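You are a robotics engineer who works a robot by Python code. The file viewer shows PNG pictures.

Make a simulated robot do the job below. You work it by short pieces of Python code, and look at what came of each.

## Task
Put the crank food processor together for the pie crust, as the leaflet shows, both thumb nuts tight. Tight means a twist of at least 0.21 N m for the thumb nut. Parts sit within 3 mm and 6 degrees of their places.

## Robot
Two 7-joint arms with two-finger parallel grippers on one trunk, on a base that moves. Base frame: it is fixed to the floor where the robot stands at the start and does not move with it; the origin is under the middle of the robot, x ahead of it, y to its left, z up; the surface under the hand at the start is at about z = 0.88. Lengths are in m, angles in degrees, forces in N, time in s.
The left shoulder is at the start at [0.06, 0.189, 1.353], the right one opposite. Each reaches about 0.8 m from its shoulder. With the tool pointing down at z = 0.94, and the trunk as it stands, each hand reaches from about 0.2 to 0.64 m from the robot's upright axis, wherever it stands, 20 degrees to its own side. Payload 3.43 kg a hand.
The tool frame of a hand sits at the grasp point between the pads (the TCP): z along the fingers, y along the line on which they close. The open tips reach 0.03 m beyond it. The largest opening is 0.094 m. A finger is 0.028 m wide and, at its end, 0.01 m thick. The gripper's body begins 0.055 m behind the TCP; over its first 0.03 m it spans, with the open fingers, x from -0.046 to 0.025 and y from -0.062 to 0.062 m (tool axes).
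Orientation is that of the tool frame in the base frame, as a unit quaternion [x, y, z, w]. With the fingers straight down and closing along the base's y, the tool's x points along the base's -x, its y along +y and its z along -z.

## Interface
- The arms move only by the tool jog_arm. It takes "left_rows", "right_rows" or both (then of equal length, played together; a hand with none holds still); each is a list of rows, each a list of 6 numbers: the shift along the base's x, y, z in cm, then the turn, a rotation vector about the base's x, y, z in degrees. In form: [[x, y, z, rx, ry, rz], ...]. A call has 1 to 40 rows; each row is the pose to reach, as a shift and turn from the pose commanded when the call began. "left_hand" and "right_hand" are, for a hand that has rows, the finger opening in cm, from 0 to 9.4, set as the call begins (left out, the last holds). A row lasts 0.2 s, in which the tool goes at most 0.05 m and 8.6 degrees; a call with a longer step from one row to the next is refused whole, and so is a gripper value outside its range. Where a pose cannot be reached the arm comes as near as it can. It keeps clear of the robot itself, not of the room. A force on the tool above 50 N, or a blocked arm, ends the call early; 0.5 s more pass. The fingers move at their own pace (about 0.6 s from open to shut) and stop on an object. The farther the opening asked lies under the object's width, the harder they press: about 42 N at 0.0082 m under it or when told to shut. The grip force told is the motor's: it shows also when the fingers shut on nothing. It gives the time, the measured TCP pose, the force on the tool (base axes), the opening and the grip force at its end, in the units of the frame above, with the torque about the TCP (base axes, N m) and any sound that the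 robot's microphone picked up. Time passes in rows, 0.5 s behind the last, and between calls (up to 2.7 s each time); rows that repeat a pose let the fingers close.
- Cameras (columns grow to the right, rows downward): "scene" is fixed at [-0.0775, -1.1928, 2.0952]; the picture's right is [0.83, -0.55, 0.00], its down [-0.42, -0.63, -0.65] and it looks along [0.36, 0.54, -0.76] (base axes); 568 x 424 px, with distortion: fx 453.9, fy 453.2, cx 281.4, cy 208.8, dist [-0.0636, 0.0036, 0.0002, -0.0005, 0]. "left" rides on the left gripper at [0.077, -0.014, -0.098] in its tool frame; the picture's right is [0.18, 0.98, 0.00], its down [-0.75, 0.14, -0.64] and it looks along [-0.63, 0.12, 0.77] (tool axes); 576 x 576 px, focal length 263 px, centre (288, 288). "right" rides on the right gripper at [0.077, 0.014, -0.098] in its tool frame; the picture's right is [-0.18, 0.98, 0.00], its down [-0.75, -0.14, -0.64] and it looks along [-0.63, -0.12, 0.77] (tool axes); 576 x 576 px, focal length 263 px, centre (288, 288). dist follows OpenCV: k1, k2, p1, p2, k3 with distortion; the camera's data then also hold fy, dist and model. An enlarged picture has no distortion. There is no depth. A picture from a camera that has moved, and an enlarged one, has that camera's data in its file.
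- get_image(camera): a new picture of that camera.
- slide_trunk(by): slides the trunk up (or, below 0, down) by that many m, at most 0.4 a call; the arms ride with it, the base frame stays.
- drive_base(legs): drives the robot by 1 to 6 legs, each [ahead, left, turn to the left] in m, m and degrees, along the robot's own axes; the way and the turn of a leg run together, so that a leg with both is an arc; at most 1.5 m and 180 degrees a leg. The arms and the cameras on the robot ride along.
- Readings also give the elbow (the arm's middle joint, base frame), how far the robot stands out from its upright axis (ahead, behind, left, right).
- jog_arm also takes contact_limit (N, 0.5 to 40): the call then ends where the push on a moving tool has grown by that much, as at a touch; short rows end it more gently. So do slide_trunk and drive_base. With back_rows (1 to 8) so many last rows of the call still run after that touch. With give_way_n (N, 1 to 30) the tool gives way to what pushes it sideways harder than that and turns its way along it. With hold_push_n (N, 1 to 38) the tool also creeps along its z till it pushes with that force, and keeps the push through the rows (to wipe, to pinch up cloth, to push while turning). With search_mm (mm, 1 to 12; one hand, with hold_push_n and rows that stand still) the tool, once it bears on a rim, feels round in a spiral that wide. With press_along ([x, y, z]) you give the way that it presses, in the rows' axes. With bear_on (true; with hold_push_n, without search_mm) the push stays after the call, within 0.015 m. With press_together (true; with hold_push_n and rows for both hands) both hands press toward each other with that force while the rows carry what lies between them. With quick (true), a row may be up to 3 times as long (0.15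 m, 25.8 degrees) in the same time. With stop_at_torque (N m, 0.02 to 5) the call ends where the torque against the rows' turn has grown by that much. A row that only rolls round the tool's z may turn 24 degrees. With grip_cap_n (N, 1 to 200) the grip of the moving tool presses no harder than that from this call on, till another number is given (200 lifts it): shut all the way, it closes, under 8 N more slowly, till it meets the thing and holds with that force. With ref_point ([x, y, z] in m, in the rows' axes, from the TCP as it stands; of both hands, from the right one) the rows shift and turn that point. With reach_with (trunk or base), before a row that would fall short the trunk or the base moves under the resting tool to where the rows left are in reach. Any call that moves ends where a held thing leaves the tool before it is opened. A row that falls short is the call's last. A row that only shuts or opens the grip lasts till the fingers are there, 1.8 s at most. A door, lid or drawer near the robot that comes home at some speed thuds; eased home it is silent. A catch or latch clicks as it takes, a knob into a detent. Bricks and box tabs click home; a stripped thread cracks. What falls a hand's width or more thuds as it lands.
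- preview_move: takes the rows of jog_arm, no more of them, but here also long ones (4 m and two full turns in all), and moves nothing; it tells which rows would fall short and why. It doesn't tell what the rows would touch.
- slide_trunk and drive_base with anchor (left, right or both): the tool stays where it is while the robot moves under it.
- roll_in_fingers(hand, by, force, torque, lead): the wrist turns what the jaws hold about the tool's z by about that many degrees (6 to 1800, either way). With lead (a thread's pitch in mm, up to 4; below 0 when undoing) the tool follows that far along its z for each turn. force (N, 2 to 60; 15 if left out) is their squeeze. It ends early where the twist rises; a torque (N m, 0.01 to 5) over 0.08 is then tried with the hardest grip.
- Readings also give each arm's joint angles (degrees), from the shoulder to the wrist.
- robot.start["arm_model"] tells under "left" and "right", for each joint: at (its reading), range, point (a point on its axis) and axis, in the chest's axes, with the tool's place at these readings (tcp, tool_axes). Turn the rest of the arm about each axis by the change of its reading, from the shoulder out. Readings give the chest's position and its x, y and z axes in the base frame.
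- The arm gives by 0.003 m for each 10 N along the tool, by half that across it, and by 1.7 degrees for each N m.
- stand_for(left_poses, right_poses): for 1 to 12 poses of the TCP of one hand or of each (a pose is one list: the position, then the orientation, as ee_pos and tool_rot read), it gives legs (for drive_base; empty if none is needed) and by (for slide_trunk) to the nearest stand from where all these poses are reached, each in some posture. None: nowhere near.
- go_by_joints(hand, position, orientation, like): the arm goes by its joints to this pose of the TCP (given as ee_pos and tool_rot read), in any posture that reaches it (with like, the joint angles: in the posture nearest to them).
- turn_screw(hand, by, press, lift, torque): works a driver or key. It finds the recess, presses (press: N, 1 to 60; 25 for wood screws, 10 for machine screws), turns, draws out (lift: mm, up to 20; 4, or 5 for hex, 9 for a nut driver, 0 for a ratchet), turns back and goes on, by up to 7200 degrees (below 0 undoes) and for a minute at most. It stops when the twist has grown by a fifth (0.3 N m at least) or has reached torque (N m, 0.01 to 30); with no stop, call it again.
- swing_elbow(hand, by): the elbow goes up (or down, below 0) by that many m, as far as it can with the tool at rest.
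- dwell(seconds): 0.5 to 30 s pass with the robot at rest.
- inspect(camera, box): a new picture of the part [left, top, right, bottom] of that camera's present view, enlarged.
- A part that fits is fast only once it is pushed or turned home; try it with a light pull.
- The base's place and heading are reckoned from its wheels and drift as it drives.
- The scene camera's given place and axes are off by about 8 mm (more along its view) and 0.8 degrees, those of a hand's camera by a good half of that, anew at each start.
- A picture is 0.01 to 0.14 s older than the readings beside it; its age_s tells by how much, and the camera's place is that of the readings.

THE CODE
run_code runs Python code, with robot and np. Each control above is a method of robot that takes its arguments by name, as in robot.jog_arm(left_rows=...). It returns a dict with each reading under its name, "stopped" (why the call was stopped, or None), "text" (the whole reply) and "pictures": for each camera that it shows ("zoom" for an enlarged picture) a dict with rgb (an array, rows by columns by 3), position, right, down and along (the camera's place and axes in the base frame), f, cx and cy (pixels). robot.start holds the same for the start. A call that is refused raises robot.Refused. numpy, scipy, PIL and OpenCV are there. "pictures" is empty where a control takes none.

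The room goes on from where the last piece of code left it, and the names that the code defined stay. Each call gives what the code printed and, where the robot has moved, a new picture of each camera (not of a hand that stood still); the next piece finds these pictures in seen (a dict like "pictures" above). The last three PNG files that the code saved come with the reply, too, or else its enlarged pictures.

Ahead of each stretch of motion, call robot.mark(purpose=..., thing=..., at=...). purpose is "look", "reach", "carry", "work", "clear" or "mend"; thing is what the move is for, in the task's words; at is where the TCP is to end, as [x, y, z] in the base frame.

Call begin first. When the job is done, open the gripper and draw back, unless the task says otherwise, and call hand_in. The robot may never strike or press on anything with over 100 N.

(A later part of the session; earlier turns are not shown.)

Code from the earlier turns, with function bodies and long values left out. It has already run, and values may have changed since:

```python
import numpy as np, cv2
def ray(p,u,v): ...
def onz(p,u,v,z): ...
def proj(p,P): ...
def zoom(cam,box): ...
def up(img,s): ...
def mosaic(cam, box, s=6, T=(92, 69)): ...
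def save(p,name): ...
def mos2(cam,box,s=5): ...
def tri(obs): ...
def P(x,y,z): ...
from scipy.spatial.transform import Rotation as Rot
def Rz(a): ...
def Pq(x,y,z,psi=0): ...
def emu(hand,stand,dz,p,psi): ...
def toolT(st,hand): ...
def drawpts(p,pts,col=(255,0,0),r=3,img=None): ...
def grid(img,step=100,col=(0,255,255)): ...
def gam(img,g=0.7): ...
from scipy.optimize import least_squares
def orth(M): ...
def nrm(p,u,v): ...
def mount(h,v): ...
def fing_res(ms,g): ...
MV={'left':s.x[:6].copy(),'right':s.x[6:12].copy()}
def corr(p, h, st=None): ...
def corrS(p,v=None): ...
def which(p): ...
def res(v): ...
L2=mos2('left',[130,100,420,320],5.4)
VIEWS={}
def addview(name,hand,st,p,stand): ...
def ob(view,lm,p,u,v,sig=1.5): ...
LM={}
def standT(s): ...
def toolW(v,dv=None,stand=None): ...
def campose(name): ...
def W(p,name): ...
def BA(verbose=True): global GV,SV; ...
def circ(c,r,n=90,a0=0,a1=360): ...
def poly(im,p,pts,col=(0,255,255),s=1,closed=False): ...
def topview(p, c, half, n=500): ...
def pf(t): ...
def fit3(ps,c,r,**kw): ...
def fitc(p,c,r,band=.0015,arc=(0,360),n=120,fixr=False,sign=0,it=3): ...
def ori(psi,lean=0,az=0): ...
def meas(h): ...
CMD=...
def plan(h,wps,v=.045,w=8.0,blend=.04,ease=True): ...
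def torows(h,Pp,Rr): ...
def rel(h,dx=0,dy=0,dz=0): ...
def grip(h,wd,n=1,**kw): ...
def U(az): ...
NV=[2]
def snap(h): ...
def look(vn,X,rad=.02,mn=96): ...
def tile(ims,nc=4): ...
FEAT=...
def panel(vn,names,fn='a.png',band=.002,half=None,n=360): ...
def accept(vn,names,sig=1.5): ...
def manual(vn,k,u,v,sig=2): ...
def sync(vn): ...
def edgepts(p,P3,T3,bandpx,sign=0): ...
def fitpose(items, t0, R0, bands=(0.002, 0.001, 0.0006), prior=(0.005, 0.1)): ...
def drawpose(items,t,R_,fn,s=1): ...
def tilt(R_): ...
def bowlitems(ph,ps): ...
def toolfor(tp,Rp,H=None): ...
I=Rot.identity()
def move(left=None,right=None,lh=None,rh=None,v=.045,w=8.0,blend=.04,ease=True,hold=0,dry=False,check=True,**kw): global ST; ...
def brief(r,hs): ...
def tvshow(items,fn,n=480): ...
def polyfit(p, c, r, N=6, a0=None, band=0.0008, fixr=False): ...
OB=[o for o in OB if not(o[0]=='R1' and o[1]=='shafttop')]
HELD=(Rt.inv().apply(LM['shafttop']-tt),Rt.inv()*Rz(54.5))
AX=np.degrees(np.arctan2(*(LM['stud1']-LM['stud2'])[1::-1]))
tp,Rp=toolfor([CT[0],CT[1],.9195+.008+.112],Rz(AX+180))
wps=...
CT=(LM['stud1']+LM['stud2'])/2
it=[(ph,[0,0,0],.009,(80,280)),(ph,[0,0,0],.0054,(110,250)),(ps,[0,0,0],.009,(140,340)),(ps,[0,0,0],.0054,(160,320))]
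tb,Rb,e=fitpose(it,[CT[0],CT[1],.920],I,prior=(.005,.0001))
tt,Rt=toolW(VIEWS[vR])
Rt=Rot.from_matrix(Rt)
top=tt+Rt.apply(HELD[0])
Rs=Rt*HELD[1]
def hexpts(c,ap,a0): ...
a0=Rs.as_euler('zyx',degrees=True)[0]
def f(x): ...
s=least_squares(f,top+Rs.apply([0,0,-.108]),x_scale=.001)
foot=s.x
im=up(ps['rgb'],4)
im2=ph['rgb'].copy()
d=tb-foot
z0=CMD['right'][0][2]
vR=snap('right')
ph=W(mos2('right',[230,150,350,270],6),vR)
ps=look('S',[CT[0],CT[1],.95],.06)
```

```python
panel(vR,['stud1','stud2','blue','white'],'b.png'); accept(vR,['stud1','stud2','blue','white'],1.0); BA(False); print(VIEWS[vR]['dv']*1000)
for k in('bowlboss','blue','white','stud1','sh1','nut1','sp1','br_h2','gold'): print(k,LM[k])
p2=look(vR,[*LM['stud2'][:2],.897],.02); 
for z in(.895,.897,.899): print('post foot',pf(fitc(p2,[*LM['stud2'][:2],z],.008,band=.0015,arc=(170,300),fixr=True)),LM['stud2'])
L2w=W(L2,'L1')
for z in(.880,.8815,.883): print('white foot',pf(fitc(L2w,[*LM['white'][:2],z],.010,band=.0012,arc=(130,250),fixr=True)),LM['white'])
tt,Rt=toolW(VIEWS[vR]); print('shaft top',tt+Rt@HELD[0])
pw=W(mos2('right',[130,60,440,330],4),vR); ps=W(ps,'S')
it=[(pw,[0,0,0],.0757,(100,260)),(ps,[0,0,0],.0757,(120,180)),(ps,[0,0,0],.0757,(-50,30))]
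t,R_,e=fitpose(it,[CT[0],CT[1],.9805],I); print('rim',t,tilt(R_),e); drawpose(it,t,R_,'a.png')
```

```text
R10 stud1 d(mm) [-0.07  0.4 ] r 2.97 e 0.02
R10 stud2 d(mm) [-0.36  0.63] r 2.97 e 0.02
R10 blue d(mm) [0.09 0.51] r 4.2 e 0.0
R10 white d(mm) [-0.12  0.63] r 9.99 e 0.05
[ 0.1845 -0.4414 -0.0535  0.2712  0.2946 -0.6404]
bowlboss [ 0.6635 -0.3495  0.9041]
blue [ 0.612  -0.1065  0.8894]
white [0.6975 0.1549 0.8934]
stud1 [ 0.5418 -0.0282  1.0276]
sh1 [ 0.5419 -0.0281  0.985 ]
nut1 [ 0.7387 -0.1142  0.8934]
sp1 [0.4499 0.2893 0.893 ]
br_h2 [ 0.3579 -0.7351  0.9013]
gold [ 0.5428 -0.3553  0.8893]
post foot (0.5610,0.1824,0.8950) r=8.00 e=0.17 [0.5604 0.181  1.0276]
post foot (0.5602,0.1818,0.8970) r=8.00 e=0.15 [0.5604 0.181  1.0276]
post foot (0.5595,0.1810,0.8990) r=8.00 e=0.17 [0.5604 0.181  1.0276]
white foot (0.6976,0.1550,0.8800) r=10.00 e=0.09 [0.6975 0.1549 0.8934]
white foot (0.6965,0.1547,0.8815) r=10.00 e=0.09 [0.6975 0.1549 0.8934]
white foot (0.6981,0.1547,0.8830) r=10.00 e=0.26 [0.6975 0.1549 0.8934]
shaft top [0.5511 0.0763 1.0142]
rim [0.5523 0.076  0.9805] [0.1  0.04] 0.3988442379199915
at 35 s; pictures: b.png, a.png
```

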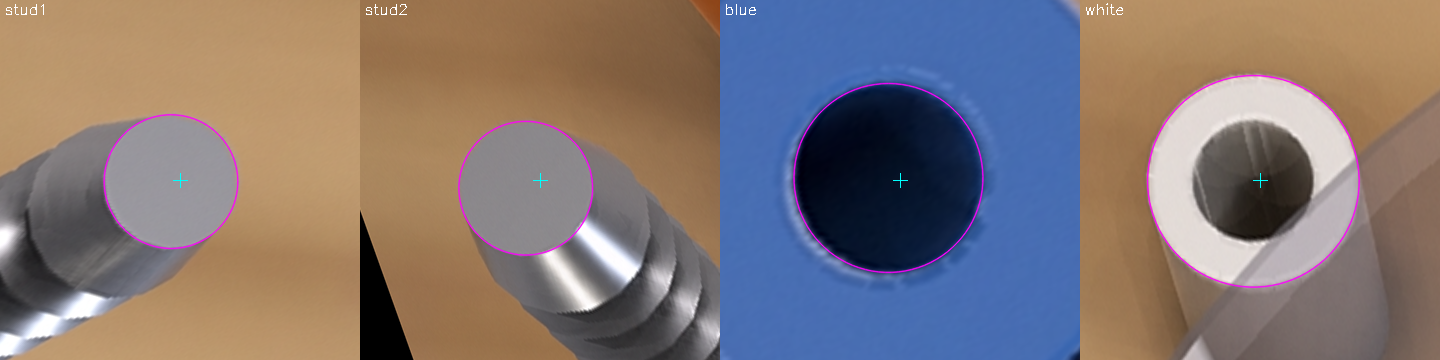

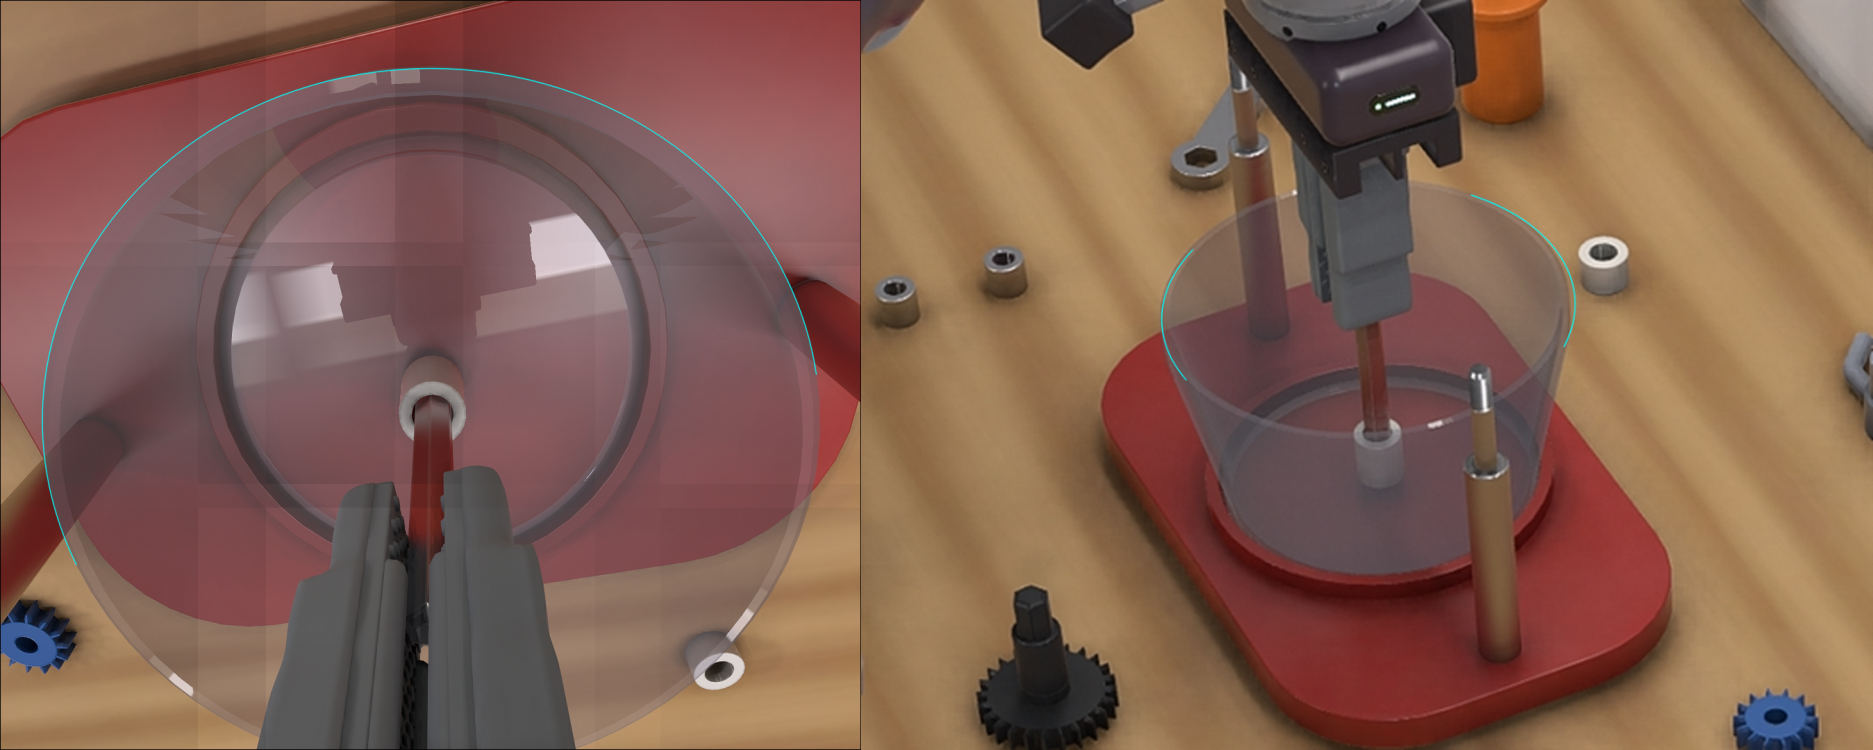

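```python
ZT=.880; sync(vR)
OB[:]=[(o[0],'old_'+o[1],o[2],o[3]) if o[1] in('bowlboss','shafttop') else o for o in OB]
for k in('bowlboss','shafttop'): LM['old_'+k]=LM.pop(k)
LM['shaft']=np.array([CT[0],CT[1],1.013])
robot.mark(purpose='clear',thing='shaft',at=[float(x) for x in rel('right',0,0,.06)])
r=grip('right',4.0)
RG=ori(-9.6,16,-9.6); zg=RG.apply([0,0,1]); G=LM['greyblade']
GG=G-[0,0,.010]-zg*.03; preG=GG-zg*.045
O=LM['orange']; preO=np.array([O[0],O[1],ZT+.033+.05])
wr=[(rel('right',0,0,.065),None,.02),(np.array([.51,-.10,1.09]),ori(25),.06),(preO+[0,0,.03],ori(58),.02),(preO,ori(61.7))]
wl=[(np.array([.62,.30,1.15]),ori(-50,6,-20),.08),(np.array([.69,.10,1.04]),ori(-20,14,-10),.06),(preG,RG)]
move(left=wl+[(GG,RG)],right=wr,dry=True)
robot.mark(purpose='reach',thing='lower (grey) blade',at=[float(x) for x in GG])
r=move(left=wl,right=wr,lh=4.2)
vL=snap('left'); vR=snap('right')
panel(vL,['greyblade','nut1','white','blue'],'a.png'); panel(vR,['orange','orange_tip','orange_tip2','blue','nut1','gold'],'b.png')
```

```text
sync right [-1.03 -1.26 -0.36] [ 0.24 -0.26  0.21]
t=35.6 right pos=[0.5498 0.0761 1.0148] err(mm)=[-0.5  0.  -0.4] rot err=[-0.  0.  0.] F=[0.4, 0.0, 0.3] T=[-0.02, 0.0, -0.02] w=0.0401 g=0.1
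13 rows every row is in reach
t=39.7 left pos=[0.7265 0.0179 0.9739] err(mm)=[-0.1 -0.4 -1.6] rot err=[0.2 0.1 0. ] F=[0.3, -1.2, -0.4] T=[0.01, -0.02, 0.02] w=0.0422 g=0.0
 right pos=[ 0.5232 -0.2266  0.9624] err(mm)=[-1.7  0.2 -0.6] rot err=[ 0.2 -0.  -0.2] F=[-0.3, -0.2, 0.2] T=[0.03, -0.03, 0.03] w=0.0401 g=0.2
L11 greyblade d(mm) [-1.36  0.82] r 11.81 e 0.03
L11 nut1 d(mm) [-1.3   1.91] r 4.28 e 0.02
L11 white d(mm) [-0.63  0.19] r 9.89 e 0.03
numpy/_core/fromnumeric.py:3860: RuntimeWarning: Mean of empty slice.
  return _methods._mean(a, axis=axis, dtype=dtype,
numpy/_core/_methods.py:144: RuntimeWarning: invalid value encountered in scalar divide
  ret = ret.dtype.type(ret / rcount)
L11 blue d(mm) [1.98 1.98] r 4.3 e nan
R12 orange d(mm) [-0.65  0.79] r 11.79 e 0.03
R12 orange_tip d(mm) [-0.51  0.29] r 3.48 e 0.07
R12 orange_tip2 d(mm) [-0.67  1.05] r 3.68 e 0.09
R12 blue d(mm) [-0.81  0.69] r 4.22 e 0.01
R12 nut1 d(mm) [-0.91  1.71] r 3.95 e 0.18
R12 gold d(mm) [-0.84  1.55] r 9.17 e 0.04
at 40 s; pictures: scene, right, left, a.png, b.png
```

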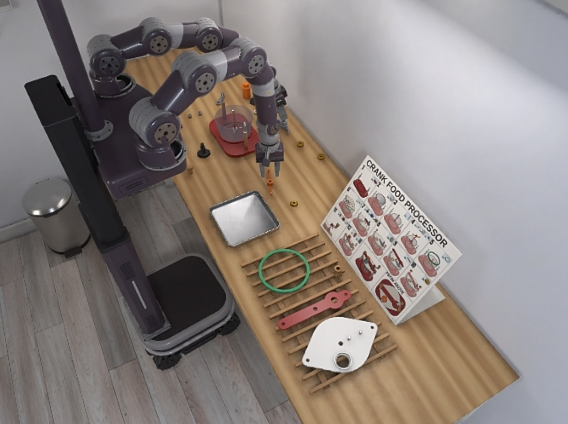

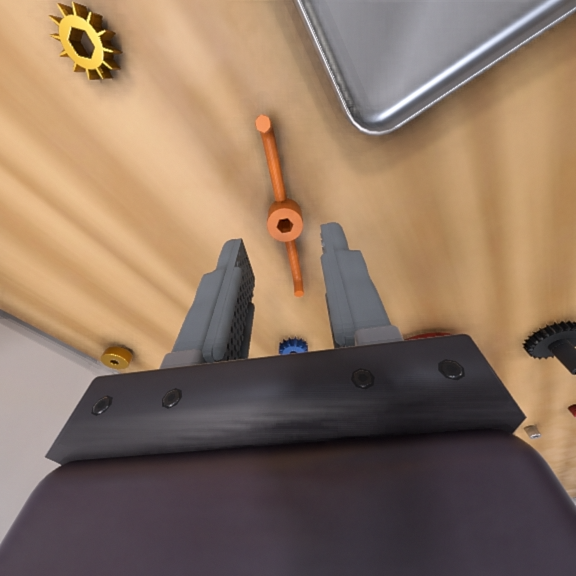

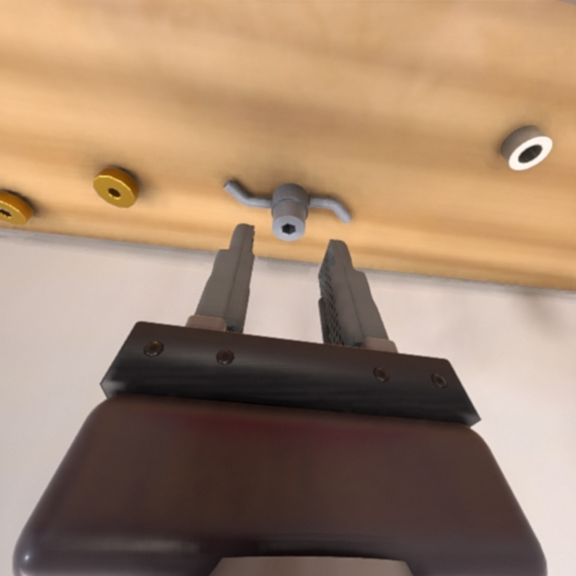

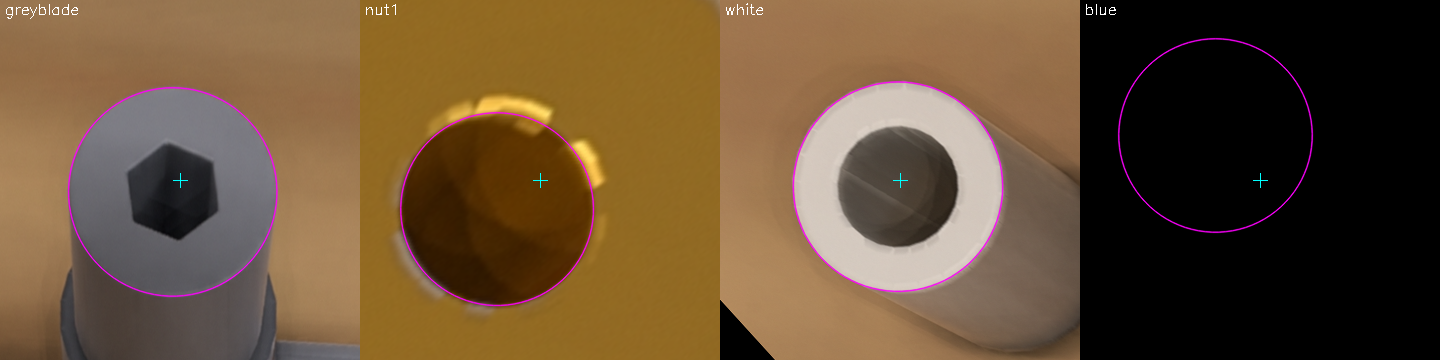

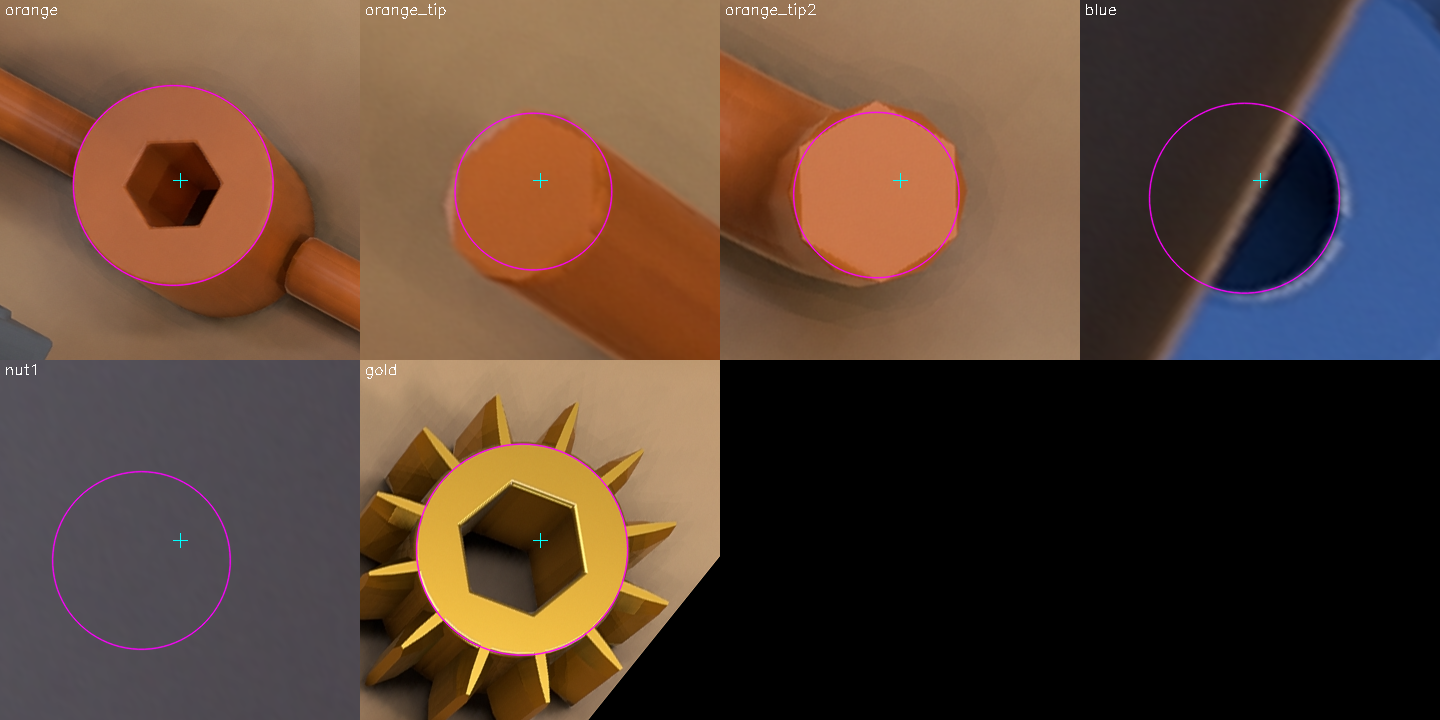

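```python
FEAT.update(orange=.0119,greyblade=.0119,nut1=.0043,nut2=.0043)
accept(vL,['greyblade','nut1','white']); accept(vR,['orange','orange_tip2','gold']); accept(vR,['orange_tip','blue'],3)
panel(vR,['nut2'],'b.png'); accept(vR,['nut2'],2)
BA(); print(VIEWS[vL]['dv']*1000,VIEWS[vR]['dv']*1000)
sync(vL); sync(vR); vRo=vR
G=LM['greyblade']; print(G)
c,rr,aG,im=polyfit(look(vL,G,.015),G,.0049); print(c,rr,aG)
GG=G-[0,0,.010]-zg*.03
r=move(left=[(GG,RG)],v=.02)
r=grip('left',0)
vL=snap('left'); panel(vL,['greyblade','nut1','white'],'a.png')
```

```text
R12 nut2 d(mm) [-1.44  0.94] r 4.28 e 0.0
rms 0.61 worst [('S', 'stud2', 2.7), ('R1', 'holder', 1.9), ('R1', 'old_shafttop', 1.8), ('L0', 'greyblade', 1.6)]
left [ 0.0839 -0.0166 -0.1046] [-0.2145  0.2021 -0.2543]
right [ 0.0763  0.0149 -0.0946] [ 0.5176  0.3349 -0.0273]
stands {0: array([ 0.0009, -0.0005, -0.0009]), 1: array([0., 0., 0.])} tip [0.0137 0.0007 0.    ]
[ 0.3029 -0.4616  0.5517 -0.5606 -0.1661  0.2694] [ 0.3094 -0.565   0.3863 -0.4885  0.1316  0.0768]
sync left [-0.01 -0.37 -0.85] [0.09 0.04 0.05]
sync right [-1.03 -0.28 -0.1 ] [ 0.16 -0.02 -0.15]
[0.7467 0.0152 0.9132]
[0.7467 0.0152 0.9132] 0.004916300675269802 37.40697748969567
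t=40.9 left pos=[0.7374 0.0167 0.9337] err(mm)=[-1.1  0.1  1.7] rot err=[0.2 0.1 0. ] F=[0.6, 0.2, 0.2] T=[0.01, 0.01, -0.01] w=0.0422 g=0.0
t=41.6 left pos=[0.738  0.0172 0.9352] err(mm)=[-0.5  0.6  3.2] rot err=[0.2 0.2 0. ] F=[0.5, -0.4, 1.1] T=[0.01, -0.04, 0.01] w=0.0223 g=42.1
L13 greyblade d(mm) [1.12 0.57] r 11.91 e 0.03
L13 nut1 d(mm) [ 0.28 -1.3 ] r 4.34 e 0.03
L13 white d(mm) [0.29 1.27] r 10.16 e 0.04
at 42 s; pictures: scene, left, b.png, a.png
```

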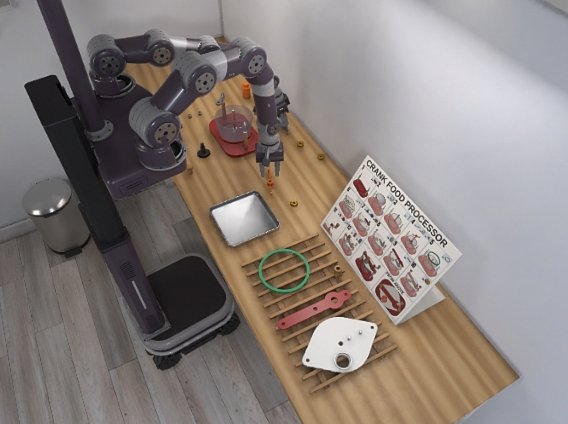

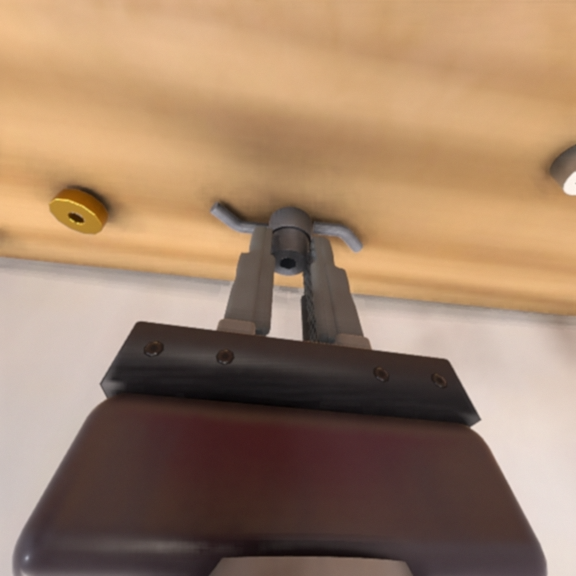

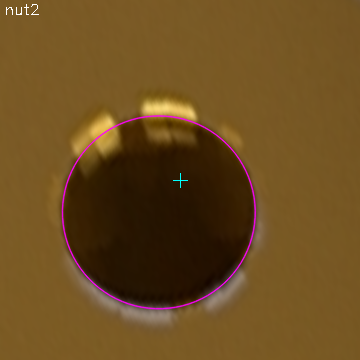

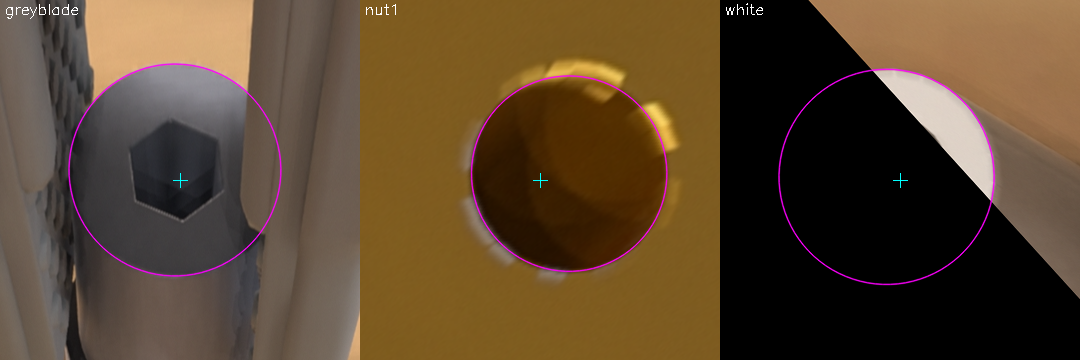

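```python
accept(vL,['nut1']); accept(vL,['white'],4); BA(False); print(VIEWS[vL]['dv']*1000); sync(vL)
def retire(*ks):
    for k in ks:
        nk='old%d_%s'%(NV[0],k); OB[:]=[(o[0],nk,o[2],o[3]) if o[1]==k else o for o in OB]; LM[nk]=LM[k].copy()
def held(vn,tp,Rp):
    tt,Rt=toolW(VIEWS[vn]); Rt=Rot.from_matrix(Rt); return (Rt.inv().apply(np.array(tp)-tt),Rt.inv()*Rp)
def partnow(vn,H=None):
    H=H or HELD; tt,Rt=toolW(VIEWS[vn]); Rt=Rot.from_matrix(Rt); return tt+Rt.apply(H[0]),Rt*H[1]
def yaw(R_): x=R_.apply([1,0,0]); return np.degrees(np.arctan2(x[1],x[0]))
pg=look(vL,G,.015); c,rr,aG,im=polyfit(pg,G+[.001,0,0],.0049); print(c,rr,aG)
HELD=held(vL,c,Rz(aG+60)); print(HELD[0]); retire('greyblade'); REF=zoom('left',[240,190,336,286])
tp,Rp=toolfor([CT[0],CT[1],1.013+.033+.021],Rz(AX+180))
wps=[(rel('left',-.012,.002,.07),None,.03),(tp+[.09,-.03,.012],Rp,.05),(tp,Rp)]
robot.mark(purpose='carry',thing='lower (grey) blade',at=[float(x) for x in tp-[0,0,.122]])
r=move(left=wps,v=.035)
vL=snap('left'); panel(vL,['sh1','sh2','stud1','stud2','blue','white','shaft','crankhex'],'b.png')
NOW=zoom('left',[240,190,336,286]); save(np.hstack([gam(REF['rgb']),gam(NOW['rgb'])]),'a.png')
ps=look('S',[CT[0],CT[1],1.0],.06); save(up(ps['rgb'],2),'c.png')
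```

```text
[ 0.3118  0.1264 -0.6714 -0.1638 -0.1426  0.3638]
sync left [0.01 0.67 1.95] [0.14 0.2  0.01]
[0.7474 0.0157 0.9132] 0.004944589066564547 37.12546722993482
[-0.003  -0.0001  0.0225]
t=44.1 left pos=[0.543  0.0795 1.0879] err(mm)=[ 0.1 -0.2  0.1] rot err=[-0.1  0.1  0.2] F=[-0.1, -1.2, -0.5] T=[0.02, 0.02, -0.01] w=0.0222 g=41.9
L14 sh1 d(mm) [-0.94  1.59] r 7.64 e 0.12
L14 sh2 d(mm) [-0.85  0.14] r 7.51 e 0.06
L14 stud1 d(mm) [-1.31  1.89] r 2.95 e 0.0
L14 stud2 d(mm) [-1.24 -0.03] r 2.96 e 0.02
L14 blue d(mm) [-1.58  2.07] r 4.13 e 0.06
L14 white d(mm) [-1.94  0.54] r 9.94 e 0.0
L14 shaft d(mm) [-1.81  0.81] r 4.53 e 0.08
L14 crankhex d(mm) [-1.07  0.06] r 12.27 e 0.06
at 44 s; pictures: scene, left, b.png, a.png, c.png
```

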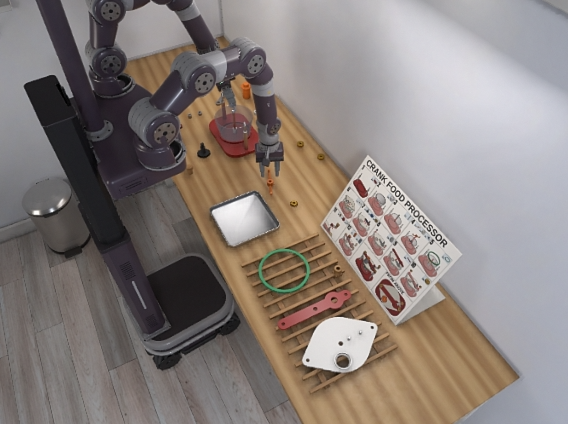

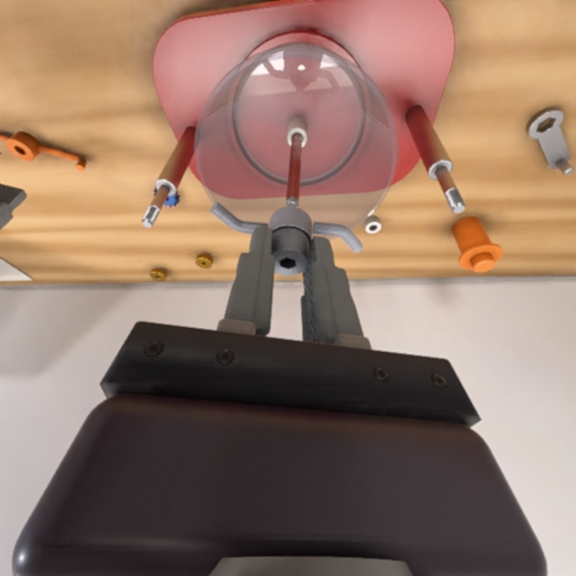

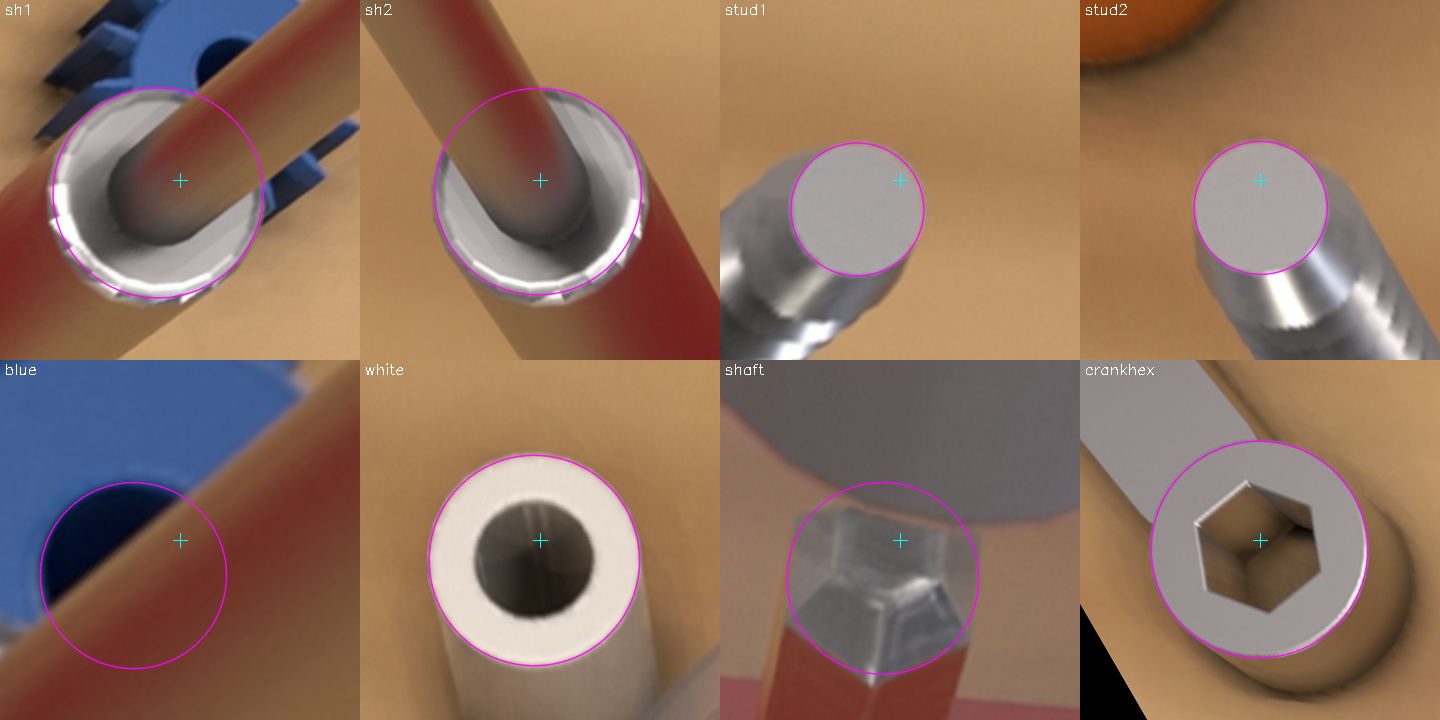

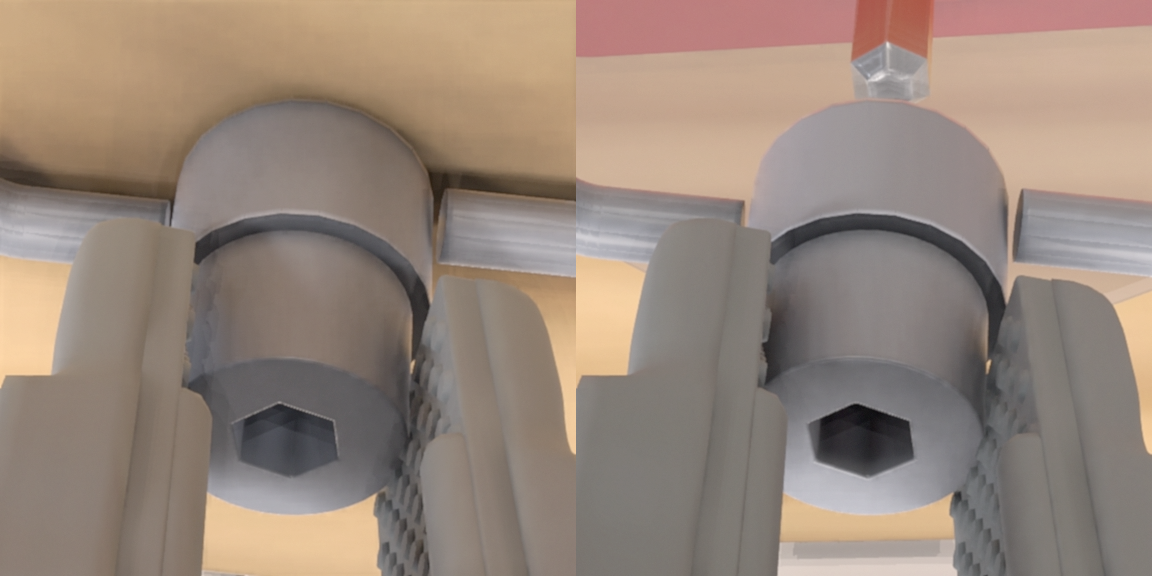

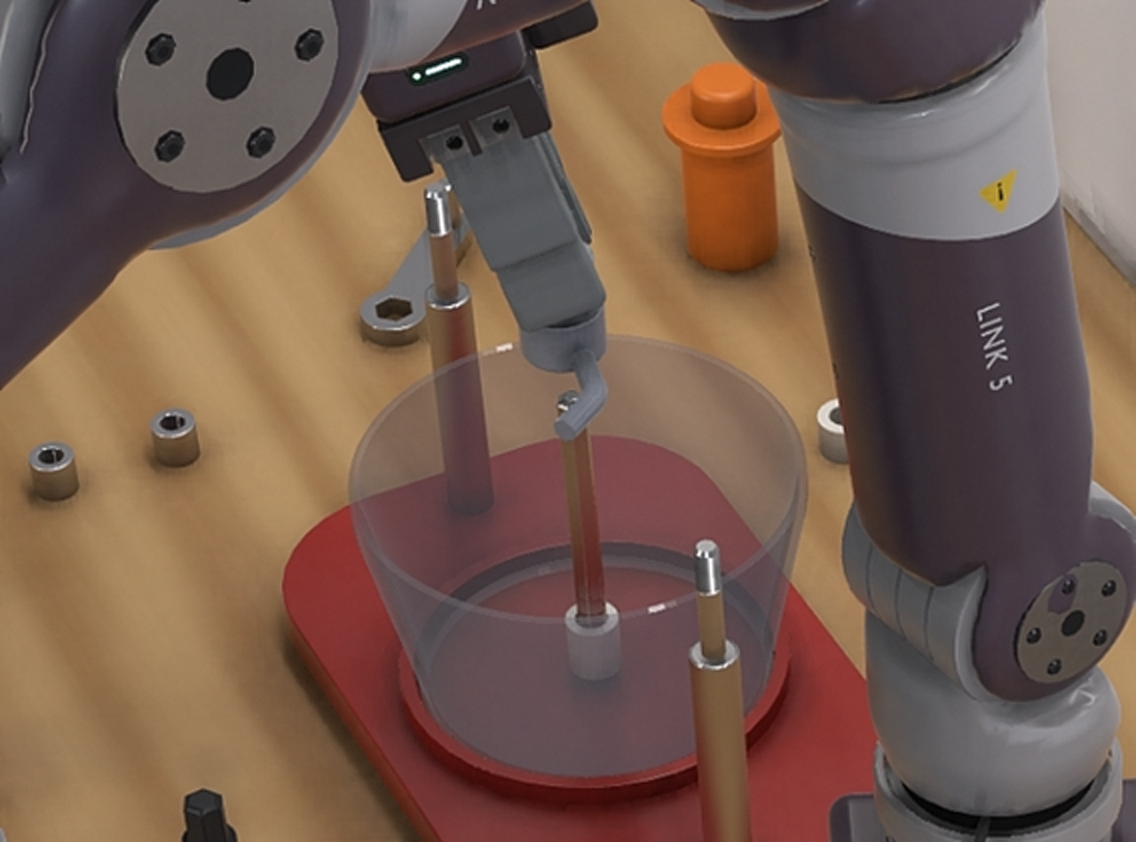

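```python
accept(vL,['stud1','stud2','white','crankhex'],1.0); accept(vL,['sh1','sh2','blue'],3); manual(vL,'shaft',890,563); ob('S','shaft',ps,567/2,400/2)
BA(); print(VIEWS[vL]['dv']*1000,LM['shaft']); CT=(LM['stud1']+LM['stud2'])/2; print(CT)
tp_,Rp_=partnow(vL); print('blade',tp_,tilt(Rp_),yaw(Rp_))
pz=look(vL,LM['shaft'],.01); c,rr,aS,im=polyfit(pz,LM['shaft']-[0,0,.0025],.0045,a0=24); print(c,rr,aS); save(im,'a.png')
```

```text
rms 0.61 worst [('S', 'stud2', 2.8), ('R1', 'holder', 1.9), ('R1', 'old_shafttop', 1.8), ('L0', 'old14_greyblade', 1.7)]
left [ 0.0839 -0.0166 -0.1043] [-0.2581  0.1878 -0.2643]
right [ 0.0763  0.0149 -0.0944] [ 0.511   0.3377 -0.0224]
stands {0: array([ 0.0008, -0.0005, -0.0009]), 1: array([0., 0., 0.])} tip [0.0137 0.0007 0.0001]
[ 0.1413 -0.4453  1.0321 -0.8242 -0.9173 -0.0965] [0.5502 0.0763 1.0142]
[0.551  0.0767 1.0275]
blade [0.5507 0.0759 1.0677] [0.06 0.16] 85.0118487241586
[0.5512 0.0762 1.0117] 0.004421941063831588 24.832801325068072
at 44 s; pictures: a.png
```

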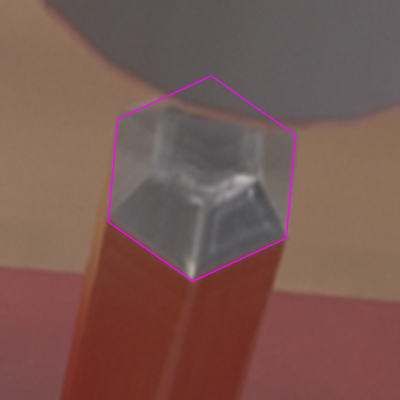

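```python
d=np.array([.5507,.0763,0])-tp_; z0=CMD['left'][0][2]
r=move(left=[(rel('left',d[0],d[1],-.01),None,.003),(rel('left',d[0],d[1],.941-tp_[2]),None)],v=.006,contact_limit=6)
print('hub top now',tp_[2]-(z0-CMD['left'][0][2]))
ph=mos2('left',[200,150,380,330],5); ps=look('S',[CT[0],CT[1],.96],.06)
save(np.hstack([gam(ph['rgb'])[:800],up(ps['rgb'],2)[:800,250:900]]),'a.png')
```

```text
t=49.7 left pos=[0.5428 0.0803 0.96  ] err(mm)=[-0.1  0.2 -1.1] rot err=[-0.2  0.3  0.2] F=[0.2, -0.4, -0.7] T=[0.01, 0.03, 0.04] w=0.0222 g=41.5
hub top now 0.941
at 50 s; pictures: scene, left, a.png
```

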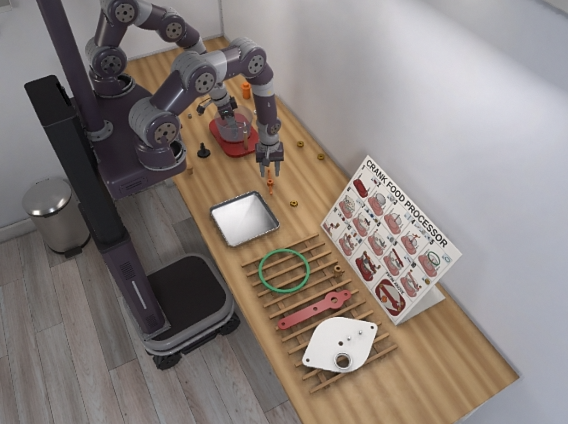

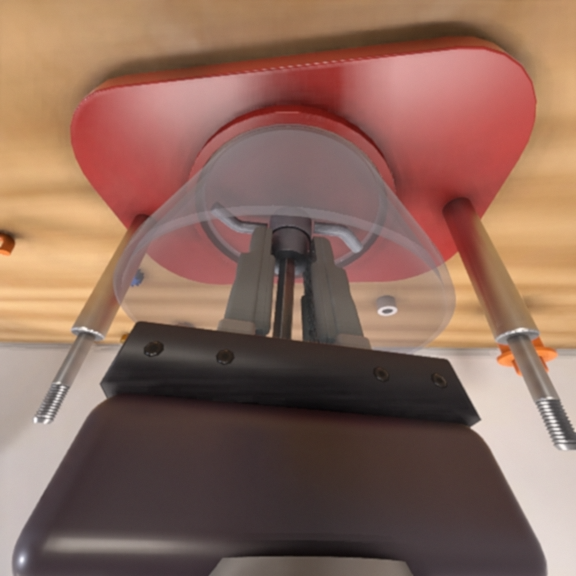

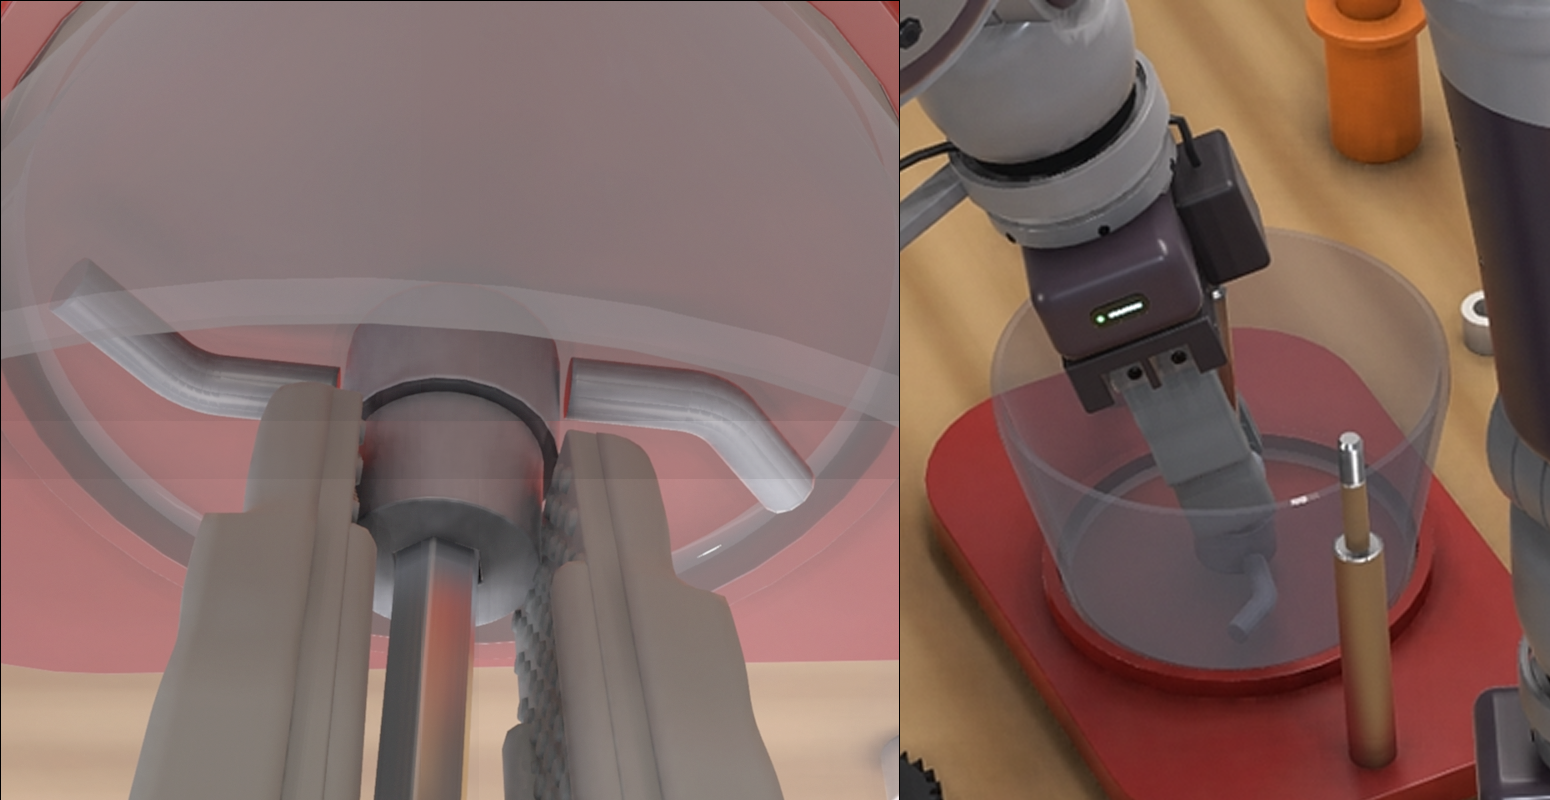

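```python
def boxes(h,wd):
    c=mount(h,MV[h])[0]
    return [('f1',[-.014,wd/2,.008],[.014,wd/2+.011,.03]),('f2',[-.014,-wd/2-.011,.008],[.014,-wd/2,.03]),
            ('F1',[-.016,wd/2-.002,-.055],[.016,wd/2+.021,.008]),('F2',[-.016,-wd/2-.021,-.055],[.016,-wd/2+.002,.008]),
            ('body',[-.046,-.064,-.12],[.026,.064,-.055]),('cam',[c[0]-.02,c[1]-.024,c[2]-.04],[c[0]+.035,c[1]+.024,c[2]+.014]),('wrist',[-.05,-.05,-.25],[.05,.05,-.12])]
def cyl(c,r,z0,z1,solid=True):
    out=[circ([c[0],c[1],z],r,max(12,int(r*1500))) for z in np.linspace(z0,z1,max(2,int((z1-z0)/.004)))]
    if solid: out+=[circ([c[0],c[1],z1],q,max(6,int(q*1500))) for q in np.arange(0,r,.004)]
    return np.vstack(out)
OBST={'post1':np.vstack([cyl(LM['stud1'],.008,.9,.985),cyl(LM['stud1'],.004,.985,1.028)]),'post2':np.vstack([cyl(LM['stud2'],.008,.9,.985),cyl(LM['stud2'],.004,.985,1.028)]),
      'bowl':np.vstack([circ([CT[0],CT[1],z],.059+(z-.898)*.203,120) for z in np.linspace(.898,.9805,12)]),'shaft':cyl(CT,.005,.95,1.0135),
      'pusher':cyl([.7235,.280],.022,.88,.953),'tube':cyl(LM['tube'],.021,.88,.939),'biggear':cyl(LM['biggear'],.009,.88,.935)}
def clear(h,wps,wd,skip=(),start=True,**kw):
    Pp,Rr=plan(h,wps,v=.008,w=3,ease=False,**kw); best={}
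    for i,(p,R_) in enumerate(zip(Pp,Rr)):
        for k,X in OBST.items():
            if k in skip: continue
            L=R_.inv().apply(X-p)
            for n,lo,hi in boxes(h,wd):
                d=np.linalg.norm(np.maximum(np.maximum(lo-L,L-hi),0),axis=1).min()
                if d<best.get(k,(.035,))[0]: best[k]=(d,n,round(i/len(Pp),2))
    print('clearance',{k:(round(v[0]*1000),v[1],v[2]) for k,v in best.items()})
Wt=LM['white']; RW=ori(-40,6,-40); zw=RW.apply([0,0,1]); GW=np.array([Wt[0],Wt[1],ZT+.003])-zw*.03; preW=GW-zw*.04
wl=[(rel('left',0,0,.105),None,.02),(np.array([.66,.14,1.06]),RW,.04),(preW,RW)]
clear('left',wl+[(GW,RW)],.036); move(left=wl+[(GW,RW)],dry=True)
```

```text
clearance {'post1': (35, 'body', 0.0), 'post2': (21, 'cam', 0.98), 'bowl': (18, 'body', 0.98), 'shaft': (11, 'F2', 0.0), 'pusher': (35, 'body', 0.98)}
10 rows every row is in reach
at 50 s; pictures: scene
```

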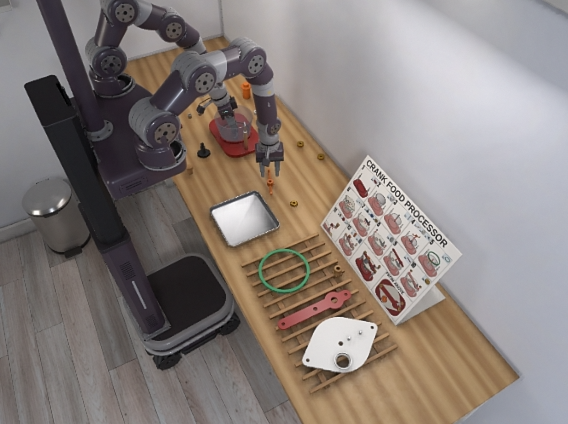

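```python
robot.mark(purpose='clear',thing='lower (grey) blade',at=[float(x) for x in rel('left',0,0,.1)])
r=grip('left',3.6)
robot.mark(purpose='reach',thing='white spacer',at=[float(x) for x in GW])
r=move(left=wl,v=.04)
vL=snap('left'); panel(vL,['white','nut1','blue','nut2'],'b.png')
ps=look('S',[CT[0],CT[1],.96],.06); save(up(ps['rgb'],2),'a.png')
```

```text
t=50.4 left pos=[0.5427 0.0803 0.9601] err(mm)=[-0.2  0.2 -1. ] rot err=[-0.2  0.3  0.3] F=[0.4, -0.1, -0.6] T=[-0.03, 0.05, -0.02] w=0.0362 g=0.0
t=53.3 left pos=[0.6912 0.16   0.9506] err(mm)=[-0.4  0.1 -2. ] rot err=[-0.4 -0.1 -0.2] F=[-0.3, 0.3, 0.5] T=[0.03, 0.01, -0.03] w=0.0362 g=0.0
L15 white d(mm) [-0.13  0.88] r 10.0 e 0.06
L15 nut1 d(mm) [-0.35  0.96] r 4.15 e 0.07
L15 blue d(mm) [1.07 2.3 ] r 4.2 e 0.18
L15 nut2 d(mm) [-0.63  1.29] r 4.12 e 0.08
at 53 s; pictures: scene, left, b.png, a.png
```

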